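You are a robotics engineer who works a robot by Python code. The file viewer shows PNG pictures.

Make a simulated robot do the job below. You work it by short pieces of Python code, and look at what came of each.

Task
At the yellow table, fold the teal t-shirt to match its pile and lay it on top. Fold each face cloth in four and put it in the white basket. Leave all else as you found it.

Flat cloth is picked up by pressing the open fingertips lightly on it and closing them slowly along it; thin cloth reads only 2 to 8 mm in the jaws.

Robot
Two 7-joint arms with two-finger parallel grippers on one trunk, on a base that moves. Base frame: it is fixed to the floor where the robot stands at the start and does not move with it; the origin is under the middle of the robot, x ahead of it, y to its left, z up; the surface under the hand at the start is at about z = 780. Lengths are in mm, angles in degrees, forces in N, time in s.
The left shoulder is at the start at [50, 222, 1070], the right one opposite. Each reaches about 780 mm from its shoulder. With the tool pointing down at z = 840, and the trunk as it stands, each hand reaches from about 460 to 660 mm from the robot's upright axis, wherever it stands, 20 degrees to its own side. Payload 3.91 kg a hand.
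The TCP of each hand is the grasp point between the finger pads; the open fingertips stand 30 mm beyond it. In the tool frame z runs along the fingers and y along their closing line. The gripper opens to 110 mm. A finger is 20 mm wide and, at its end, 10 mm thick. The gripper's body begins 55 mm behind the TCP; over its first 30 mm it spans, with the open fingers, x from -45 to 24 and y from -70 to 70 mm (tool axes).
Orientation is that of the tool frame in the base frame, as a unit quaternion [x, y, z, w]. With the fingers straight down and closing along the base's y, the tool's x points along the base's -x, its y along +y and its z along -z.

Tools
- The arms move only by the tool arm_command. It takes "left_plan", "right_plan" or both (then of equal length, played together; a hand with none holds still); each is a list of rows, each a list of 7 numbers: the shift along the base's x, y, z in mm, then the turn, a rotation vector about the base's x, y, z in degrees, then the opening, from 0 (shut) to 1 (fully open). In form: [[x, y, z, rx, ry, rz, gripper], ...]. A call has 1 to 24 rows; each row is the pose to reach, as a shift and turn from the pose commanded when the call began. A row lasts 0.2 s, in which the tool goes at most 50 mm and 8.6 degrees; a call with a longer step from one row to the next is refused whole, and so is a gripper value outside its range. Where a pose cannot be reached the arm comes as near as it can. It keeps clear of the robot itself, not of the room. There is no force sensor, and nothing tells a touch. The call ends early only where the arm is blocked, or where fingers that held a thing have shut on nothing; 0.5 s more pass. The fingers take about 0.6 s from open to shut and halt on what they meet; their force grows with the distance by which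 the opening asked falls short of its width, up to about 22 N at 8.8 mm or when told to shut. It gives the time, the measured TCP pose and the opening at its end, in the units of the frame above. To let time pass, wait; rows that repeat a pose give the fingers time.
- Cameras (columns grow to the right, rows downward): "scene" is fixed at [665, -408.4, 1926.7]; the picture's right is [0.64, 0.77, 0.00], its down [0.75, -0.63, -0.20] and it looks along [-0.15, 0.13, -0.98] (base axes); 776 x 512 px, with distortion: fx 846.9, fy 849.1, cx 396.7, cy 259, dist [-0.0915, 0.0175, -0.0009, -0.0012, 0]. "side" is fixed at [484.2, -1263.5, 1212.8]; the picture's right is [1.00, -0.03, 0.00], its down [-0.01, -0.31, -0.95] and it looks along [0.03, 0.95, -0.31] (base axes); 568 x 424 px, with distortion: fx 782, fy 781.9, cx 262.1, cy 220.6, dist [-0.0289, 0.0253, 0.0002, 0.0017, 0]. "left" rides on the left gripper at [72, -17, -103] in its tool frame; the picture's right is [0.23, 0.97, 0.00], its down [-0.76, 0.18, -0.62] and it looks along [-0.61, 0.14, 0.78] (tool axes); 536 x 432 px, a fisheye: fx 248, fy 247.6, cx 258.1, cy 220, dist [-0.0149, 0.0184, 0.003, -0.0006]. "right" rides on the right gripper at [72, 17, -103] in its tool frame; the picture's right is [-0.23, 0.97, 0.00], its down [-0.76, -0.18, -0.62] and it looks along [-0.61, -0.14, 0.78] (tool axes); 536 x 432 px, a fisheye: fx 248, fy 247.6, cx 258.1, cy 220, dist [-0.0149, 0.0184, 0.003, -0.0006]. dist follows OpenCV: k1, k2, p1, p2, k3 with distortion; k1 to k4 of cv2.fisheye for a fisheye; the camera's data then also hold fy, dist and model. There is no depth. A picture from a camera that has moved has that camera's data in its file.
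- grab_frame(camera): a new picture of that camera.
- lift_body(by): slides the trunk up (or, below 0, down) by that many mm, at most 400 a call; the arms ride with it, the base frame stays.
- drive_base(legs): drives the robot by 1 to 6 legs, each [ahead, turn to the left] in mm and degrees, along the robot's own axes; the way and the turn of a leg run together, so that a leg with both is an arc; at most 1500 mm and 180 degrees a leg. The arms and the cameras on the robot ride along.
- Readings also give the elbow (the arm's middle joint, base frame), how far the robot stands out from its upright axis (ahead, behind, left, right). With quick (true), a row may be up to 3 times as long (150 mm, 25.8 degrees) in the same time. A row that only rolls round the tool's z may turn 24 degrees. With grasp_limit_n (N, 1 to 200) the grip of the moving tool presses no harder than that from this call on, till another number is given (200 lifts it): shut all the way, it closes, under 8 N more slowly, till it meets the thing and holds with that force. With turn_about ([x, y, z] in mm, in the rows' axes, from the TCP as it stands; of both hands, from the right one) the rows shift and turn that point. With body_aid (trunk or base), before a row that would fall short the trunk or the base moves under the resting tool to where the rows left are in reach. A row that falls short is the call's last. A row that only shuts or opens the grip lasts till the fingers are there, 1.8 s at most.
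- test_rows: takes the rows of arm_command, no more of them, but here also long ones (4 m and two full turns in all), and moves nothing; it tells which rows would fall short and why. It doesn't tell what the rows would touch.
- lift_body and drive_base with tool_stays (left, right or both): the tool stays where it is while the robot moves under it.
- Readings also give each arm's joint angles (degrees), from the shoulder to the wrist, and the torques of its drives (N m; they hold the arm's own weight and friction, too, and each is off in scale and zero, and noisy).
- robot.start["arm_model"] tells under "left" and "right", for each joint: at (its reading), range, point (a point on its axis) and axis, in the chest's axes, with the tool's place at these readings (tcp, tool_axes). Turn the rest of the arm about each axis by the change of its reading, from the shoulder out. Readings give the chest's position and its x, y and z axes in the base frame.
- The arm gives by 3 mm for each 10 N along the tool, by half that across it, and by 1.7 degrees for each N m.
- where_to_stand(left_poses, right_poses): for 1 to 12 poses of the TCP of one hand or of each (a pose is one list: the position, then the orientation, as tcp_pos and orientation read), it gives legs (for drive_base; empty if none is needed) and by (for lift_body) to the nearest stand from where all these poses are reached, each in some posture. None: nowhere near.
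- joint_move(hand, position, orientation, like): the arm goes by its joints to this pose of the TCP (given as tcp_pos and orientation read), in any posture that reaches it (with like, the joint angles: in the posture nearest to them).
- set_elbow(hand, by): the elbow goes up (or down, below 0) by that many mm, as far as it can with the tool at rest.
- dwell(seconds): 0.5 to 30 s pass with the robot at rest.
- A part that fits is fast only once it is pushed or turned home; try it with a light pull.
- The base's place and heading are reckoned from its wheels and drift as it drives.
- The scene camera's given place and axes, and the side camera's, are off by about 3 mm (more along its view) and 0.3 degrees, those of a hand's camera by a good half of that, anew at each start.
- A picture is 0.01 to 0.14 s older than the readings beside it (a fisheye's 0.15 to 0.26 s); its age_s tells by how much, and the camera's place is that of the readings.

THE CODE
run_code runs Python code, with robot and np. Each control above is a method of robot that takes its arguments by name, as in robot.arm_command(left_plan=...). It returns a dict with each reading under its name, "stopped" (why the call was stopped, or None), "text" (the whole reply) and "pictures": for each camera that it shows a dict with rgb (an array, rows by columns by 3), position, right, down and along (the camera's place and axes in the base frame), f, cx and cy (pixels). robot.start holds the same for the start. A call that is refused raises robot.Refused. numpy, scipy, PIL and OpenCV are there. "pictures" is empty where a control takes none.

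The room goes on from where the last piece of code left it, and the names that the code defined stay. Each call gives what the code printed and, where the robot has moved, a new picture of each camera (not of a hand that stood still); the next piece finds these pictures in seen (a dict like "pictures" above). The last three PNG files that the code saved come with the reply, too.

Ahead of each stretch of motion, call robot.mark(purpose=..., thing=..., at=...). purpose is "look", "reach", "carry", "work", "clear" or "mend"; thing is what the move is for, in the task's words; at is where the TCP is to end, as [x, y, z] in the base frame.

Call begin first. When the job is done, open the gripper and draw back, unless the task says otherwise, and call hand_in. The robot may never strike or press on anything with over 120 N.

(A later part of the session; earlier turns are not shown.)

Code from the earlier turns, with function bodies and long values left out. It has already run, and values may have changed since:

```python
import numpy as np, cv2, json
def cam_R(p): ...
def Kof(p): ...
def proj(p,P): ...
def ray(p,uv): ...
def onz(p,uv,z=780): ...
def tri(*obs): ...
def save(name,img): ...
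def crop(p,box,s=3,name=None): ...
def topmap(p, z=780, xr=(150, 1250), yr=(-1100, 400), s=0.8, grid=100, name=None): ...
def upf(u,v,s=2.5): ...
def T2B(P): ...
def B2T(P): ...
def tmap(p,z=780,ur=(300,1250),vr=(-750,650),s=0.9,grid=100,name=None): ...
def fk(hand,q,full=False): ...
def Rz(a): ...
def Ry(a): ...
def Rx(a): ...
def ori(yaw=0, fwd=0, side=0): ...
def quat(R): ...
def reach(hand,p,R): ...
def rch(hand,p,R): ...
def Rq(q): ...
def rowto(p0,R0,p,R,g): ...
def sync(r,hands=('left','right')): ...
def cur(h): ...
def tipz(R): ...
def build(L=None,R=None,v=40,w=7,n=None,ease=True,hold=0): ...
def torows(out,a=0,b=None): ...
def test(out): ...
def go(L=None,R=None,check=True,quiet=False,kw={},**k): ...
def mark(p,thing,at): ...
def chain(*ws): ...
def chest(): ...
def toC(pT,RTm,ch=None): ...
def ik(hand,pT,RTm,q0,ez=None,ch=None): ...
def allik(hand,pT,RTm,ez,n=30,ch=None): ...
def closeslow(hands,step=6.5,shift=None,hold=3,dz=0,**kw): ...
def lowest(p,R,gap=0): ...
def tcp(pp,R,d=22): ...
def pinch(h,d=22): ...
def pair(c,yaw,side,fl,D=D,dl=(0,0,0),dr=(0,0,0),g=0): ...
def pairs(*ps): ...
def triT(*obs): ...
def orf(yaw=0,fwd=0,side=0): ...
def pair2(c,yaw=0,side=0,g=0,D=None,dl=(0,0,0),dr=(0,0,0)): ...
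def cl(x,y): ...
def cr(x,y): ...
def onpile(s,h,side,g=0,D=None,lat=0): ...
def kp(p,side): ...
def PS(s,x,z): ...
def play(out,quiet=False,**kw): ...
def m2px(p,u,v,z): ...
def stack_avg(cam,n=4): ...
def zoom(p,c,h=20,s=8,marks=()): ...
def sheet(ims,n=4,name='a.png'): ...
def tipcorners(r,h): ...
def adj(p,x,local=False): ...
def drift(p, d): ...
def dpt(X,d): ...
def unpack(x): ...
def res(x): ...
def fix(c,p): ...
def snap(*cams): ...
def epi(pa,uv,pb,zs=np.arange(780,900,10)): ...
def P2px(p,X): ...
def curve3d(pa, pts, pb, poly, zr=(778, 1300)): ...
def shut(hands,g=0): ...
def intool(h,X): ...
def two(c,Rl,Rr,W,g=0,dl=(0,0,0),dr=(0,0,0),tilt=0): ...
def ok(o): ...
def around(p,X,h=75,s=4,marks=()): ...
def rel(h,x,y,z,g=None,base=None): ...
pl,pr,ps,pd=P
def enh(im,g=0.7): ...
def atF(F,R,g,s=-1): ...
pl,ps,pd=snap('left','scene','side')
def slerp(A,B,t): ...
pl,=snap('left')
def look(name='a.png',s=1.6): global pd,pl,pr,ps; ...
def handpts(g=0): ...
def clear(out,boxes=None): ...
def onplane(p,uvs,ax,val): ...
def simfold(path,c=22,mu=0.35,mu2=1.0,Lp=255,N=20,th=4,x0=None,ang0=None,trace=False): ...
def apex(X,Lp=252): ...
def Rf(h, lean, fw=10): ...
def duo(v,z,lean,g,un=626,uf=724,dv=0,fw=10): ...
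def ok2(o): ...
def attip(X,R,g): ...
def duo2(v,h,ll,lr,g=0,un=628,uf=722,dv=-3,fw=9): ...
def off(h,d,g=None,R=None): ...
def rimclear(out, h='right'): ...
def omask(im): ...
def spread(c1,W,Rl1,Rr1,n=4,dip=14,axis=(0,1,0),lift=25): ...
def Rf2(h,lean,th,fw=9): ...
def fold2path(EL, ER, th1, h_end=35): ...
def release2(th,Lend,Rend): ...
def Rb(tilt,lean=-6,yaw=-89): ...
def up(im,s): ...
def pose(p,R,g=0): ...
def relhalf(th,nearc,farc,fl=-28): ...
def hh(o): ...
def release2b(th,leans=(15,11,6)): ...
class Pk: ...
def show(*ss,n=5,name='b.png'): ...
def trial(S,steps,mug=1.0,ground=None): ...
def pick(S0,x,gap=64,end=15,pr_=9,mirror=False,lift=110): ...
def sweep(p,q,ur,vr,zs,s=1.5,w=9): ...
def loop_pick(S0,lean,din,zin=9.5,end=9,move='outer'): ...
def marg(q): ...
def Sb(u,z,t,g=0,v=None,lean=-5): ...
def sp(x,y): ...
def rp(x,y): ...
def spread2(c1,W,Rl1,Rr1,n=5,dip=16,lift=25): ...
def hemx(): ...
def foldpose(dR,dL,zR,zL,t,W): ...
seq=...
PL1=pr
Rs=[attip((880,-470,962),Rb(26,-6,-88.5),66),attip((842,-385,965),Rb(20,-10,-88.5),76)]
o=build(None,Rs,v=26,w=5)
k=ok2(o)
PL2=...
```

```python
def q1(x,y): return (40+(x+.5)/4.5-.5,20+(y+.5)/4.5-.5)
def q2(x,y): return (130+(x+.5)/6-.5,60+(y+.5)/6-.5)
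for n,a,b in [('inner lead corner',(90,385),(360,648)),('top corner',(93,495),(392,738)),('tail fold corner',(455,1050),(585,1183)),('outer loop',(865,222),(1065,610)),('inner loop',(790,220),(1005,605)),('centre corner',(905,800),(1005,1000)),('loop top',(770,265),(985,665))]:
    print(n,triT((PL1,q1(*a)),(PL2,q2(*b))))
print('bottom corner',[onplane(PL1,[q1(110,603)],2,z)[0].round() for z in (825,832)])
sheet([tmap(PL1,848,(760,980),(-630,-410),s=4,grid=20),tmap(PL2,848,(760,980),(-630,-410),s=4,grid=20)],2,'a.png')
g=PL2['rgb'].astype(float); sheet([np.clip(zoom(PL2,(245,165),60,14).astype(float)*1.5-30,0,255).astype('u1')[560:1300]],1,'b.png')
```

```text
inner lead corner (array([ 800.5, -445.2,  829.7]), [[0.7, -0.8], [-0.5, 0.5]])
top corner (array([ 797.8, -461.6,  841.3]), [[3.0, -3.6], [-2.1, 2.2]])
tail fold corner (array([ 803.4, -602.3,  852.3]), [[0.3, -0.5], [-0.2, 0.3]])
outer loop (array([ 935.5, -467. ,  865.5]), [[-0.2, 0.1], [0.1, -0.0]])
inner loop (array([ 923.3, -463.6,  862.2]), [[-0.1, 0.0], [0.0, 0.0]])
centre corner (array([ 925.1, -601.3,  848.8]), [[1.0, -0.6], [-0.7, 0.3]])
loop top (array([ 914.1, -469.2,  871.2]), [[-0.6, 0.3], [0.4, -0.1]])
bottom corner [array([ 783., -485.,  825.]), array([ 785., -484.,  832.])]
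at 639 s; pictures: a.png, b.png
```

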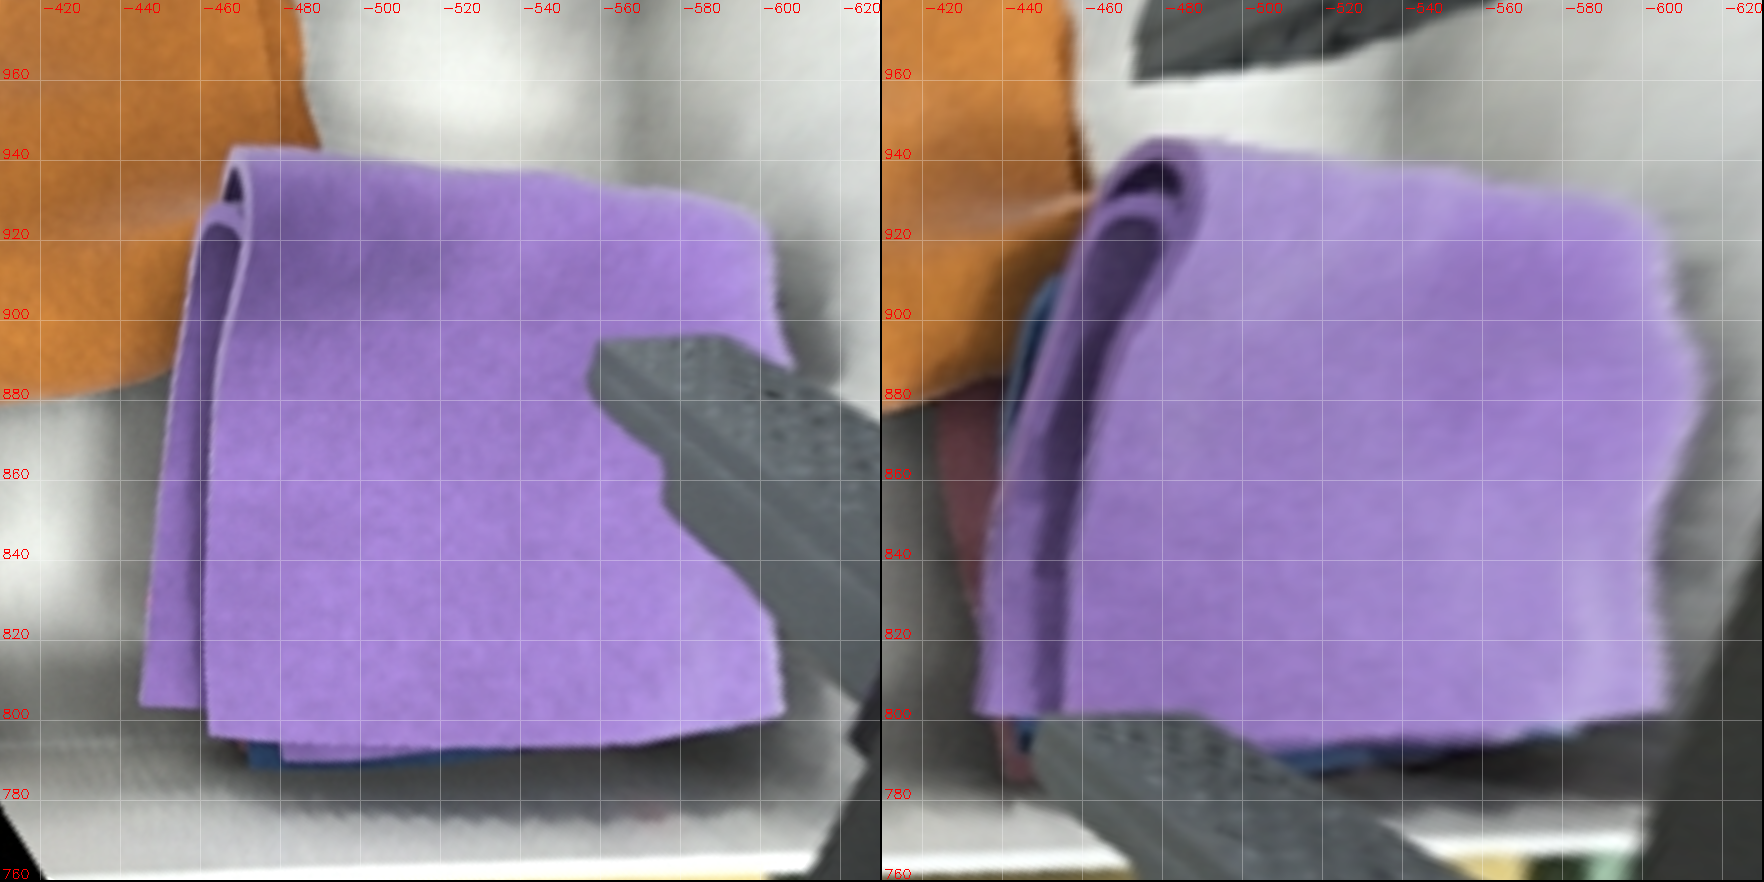

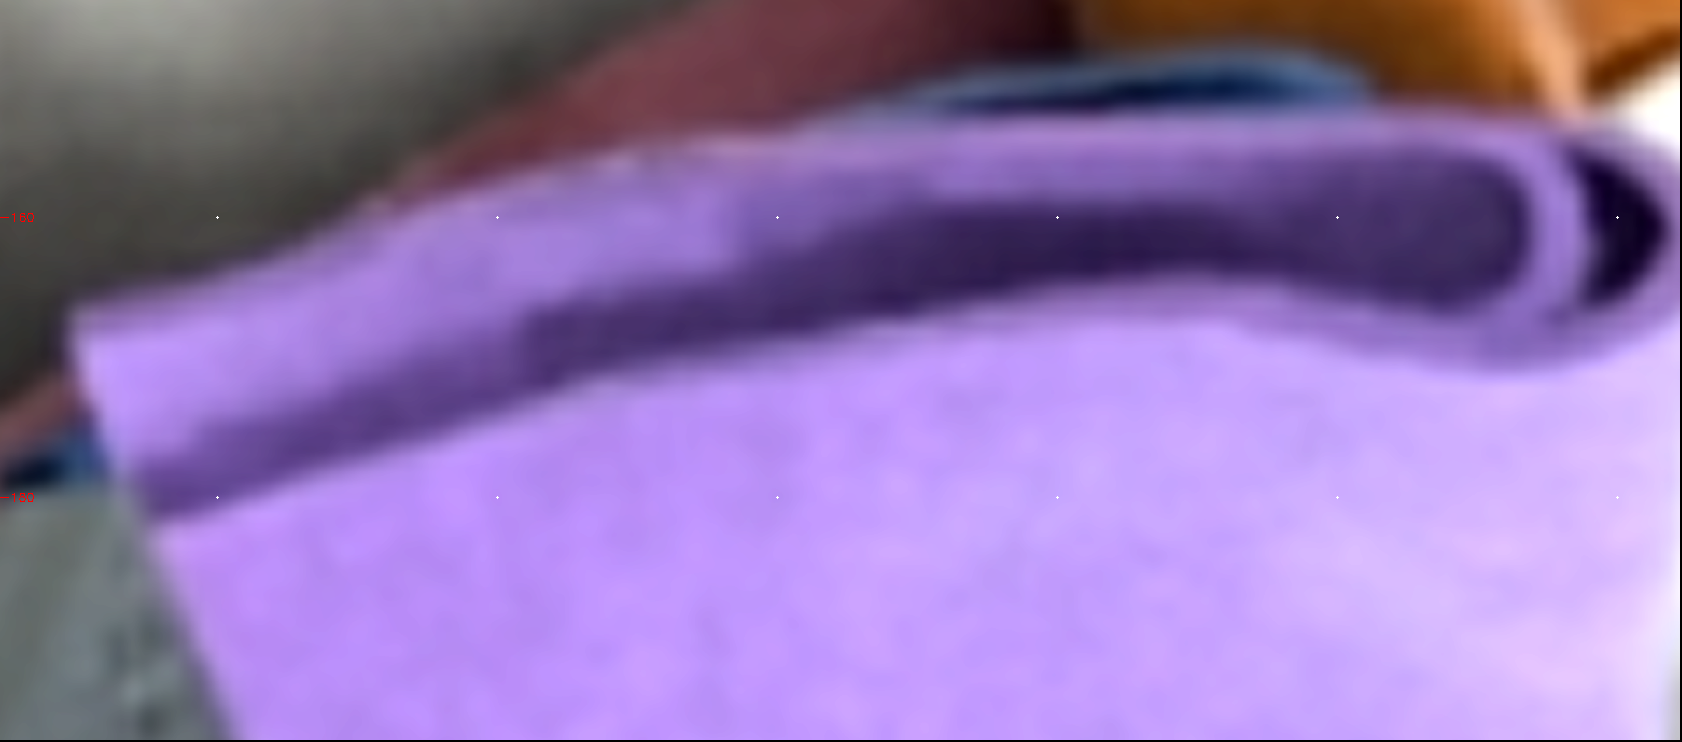

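```python
Rs=[attip((690,-215,985),Rb(8,-6,-75),95)]
o=build(None,Rs,v=32,w=5); k=ok2(o); print(k,clear(o))
if k[0]:
    mark('clear','face cloths',Rs[-1][0]); play(o)
    look(); sheet([up(pr['rgb'][60:280,60:440],4.6)],1,'c.png'); tmap(ps,845,(420,860),(-660,-240),s=2.6,grid=50,name='a.png'); save('b.png',up(pl['rgb'],2))
```

```text
(True, '9 rows: every row is in reach') {'right': {'tipz': 949, 'bodyz': 1019, 'pile': 100, 'basket': 77}}
t=641.1 stopped=None
left: T[622.7 252.4 949.9] err[-0.3  0.4 -0.1] z[ 0.22 -0.44 -0.87] y[ 0.83 -0.38  0.4 ] gap 68.7 q[118.6, 87.3, -110.4, 118.8, -69.8, 71.0, 93.3] elb[ 331.  477. 1081.] tq[6.81, -4.69, 6.63, -0.41, 0.22, -0.04, -0.12]
right: T[ 685.8 -212.1 1015.4] err[ 0.  -0.2  0.9] z[ 0.14 -0.11 -0.98] y[0.96 0.27 0.11] gap 93.7 q[122.1, 34.9, -107.4, 98.5, 105.8, -89.1, 131.9] elb[ 488. -425. 1202.] tq[11.67, -1.1, 5.51, -2.65, -0.05, -0.03, -0.13]
base T[234.7 -39.9] hd -2.2 chest z 1071.5
at 641 s; pictures: scene, right, side, c.png, a.png, b.png
```

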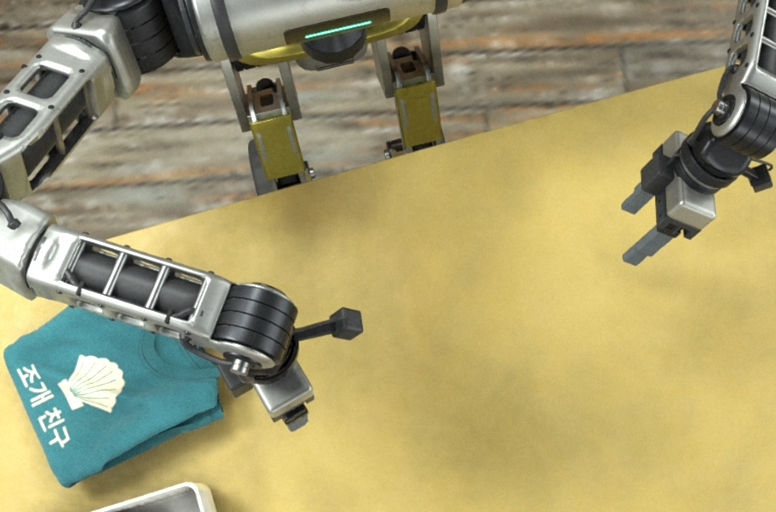

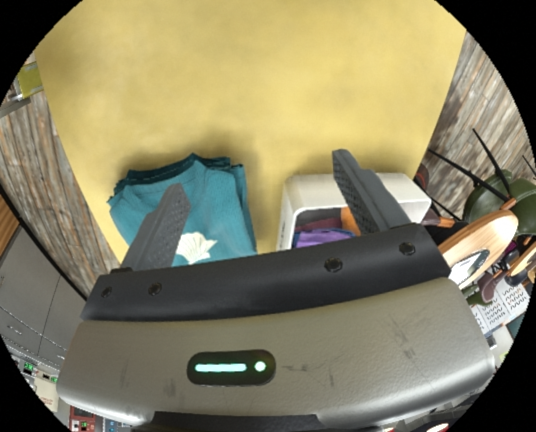

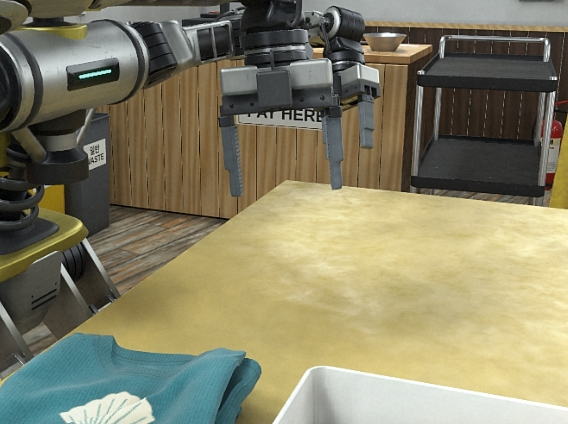

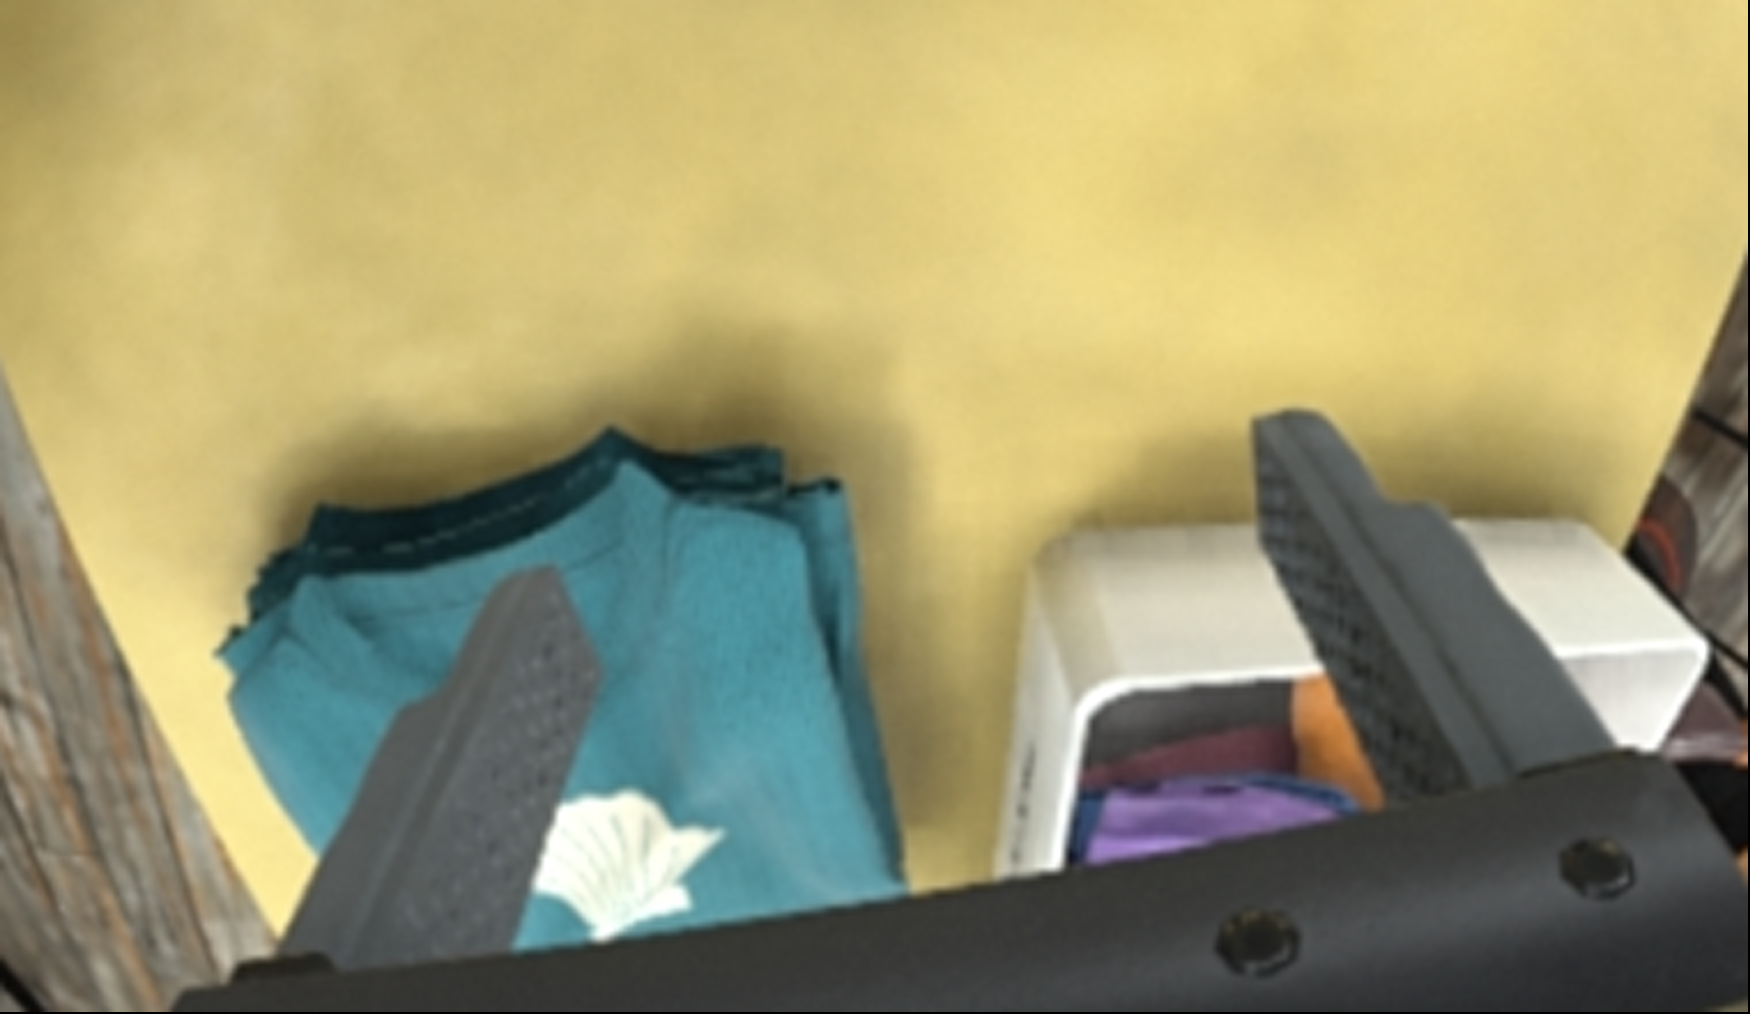

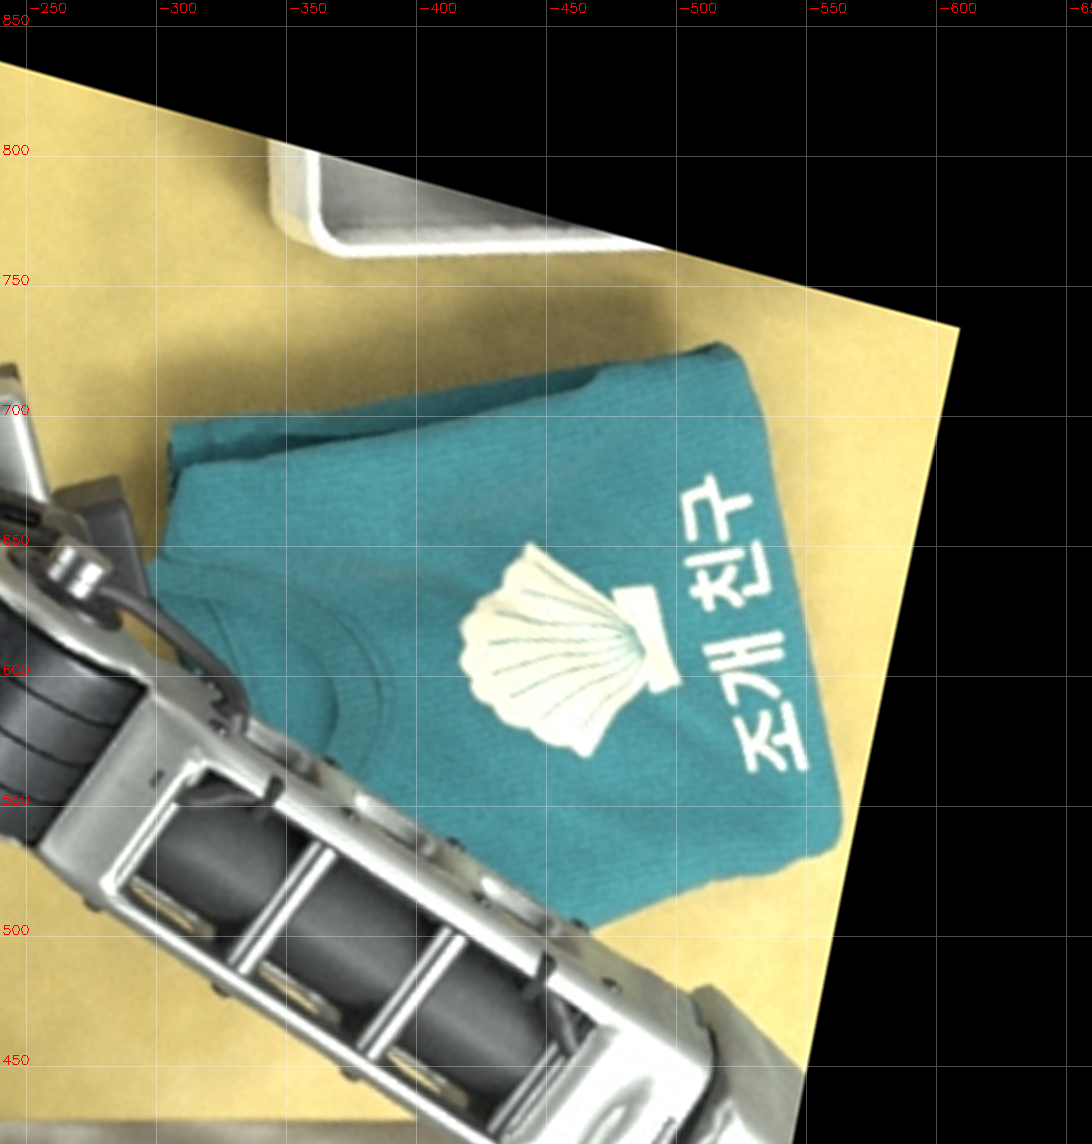

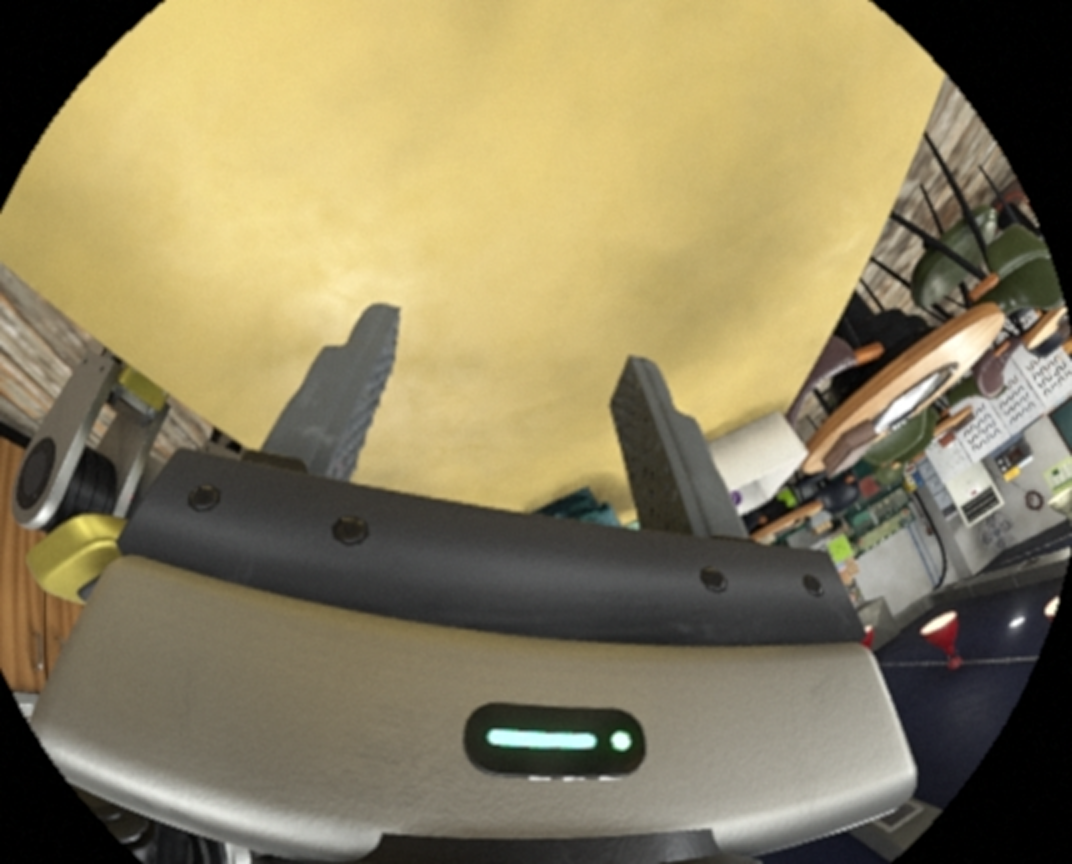

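```python
s0=robot.start['pictures']
a=s0['scene']['rgb'][250:512,0:330]; b=ps['rgb'][250:512,0:330]
c=s0['side']['rgb'][300:424,0:568]; d=pd['rgb'][300:424,0:568]
sheet([up(a,2.8),up(b,2.8),up(c,1.62),up(d,1.62)],2,'a.png')
```

```text
at 641 s; pictures: a.png
```

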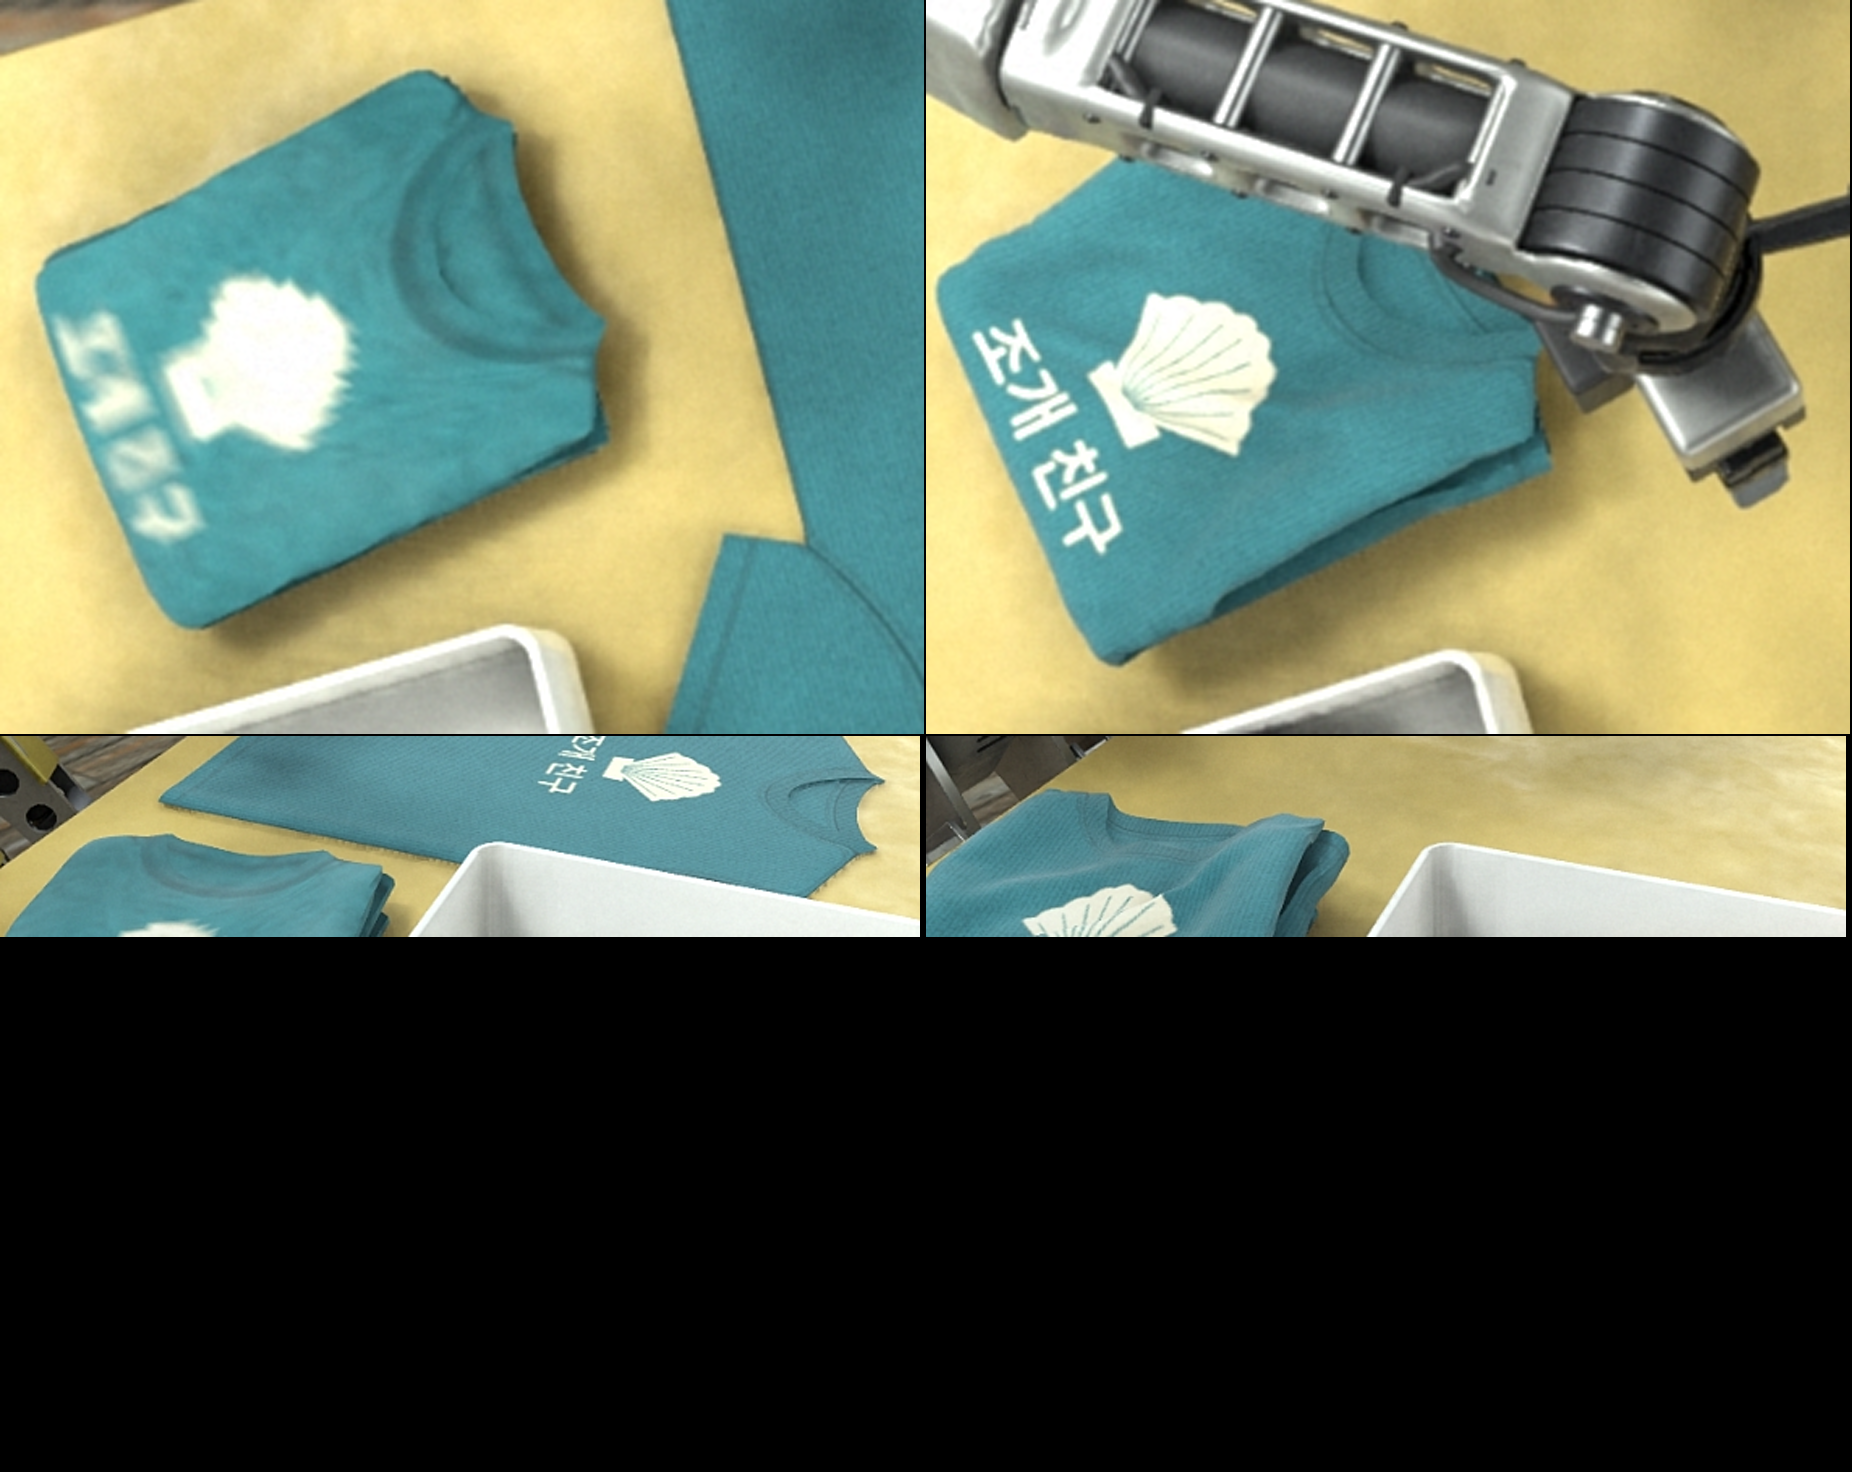

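Request:
hand_in()

```text
Handed in.
```

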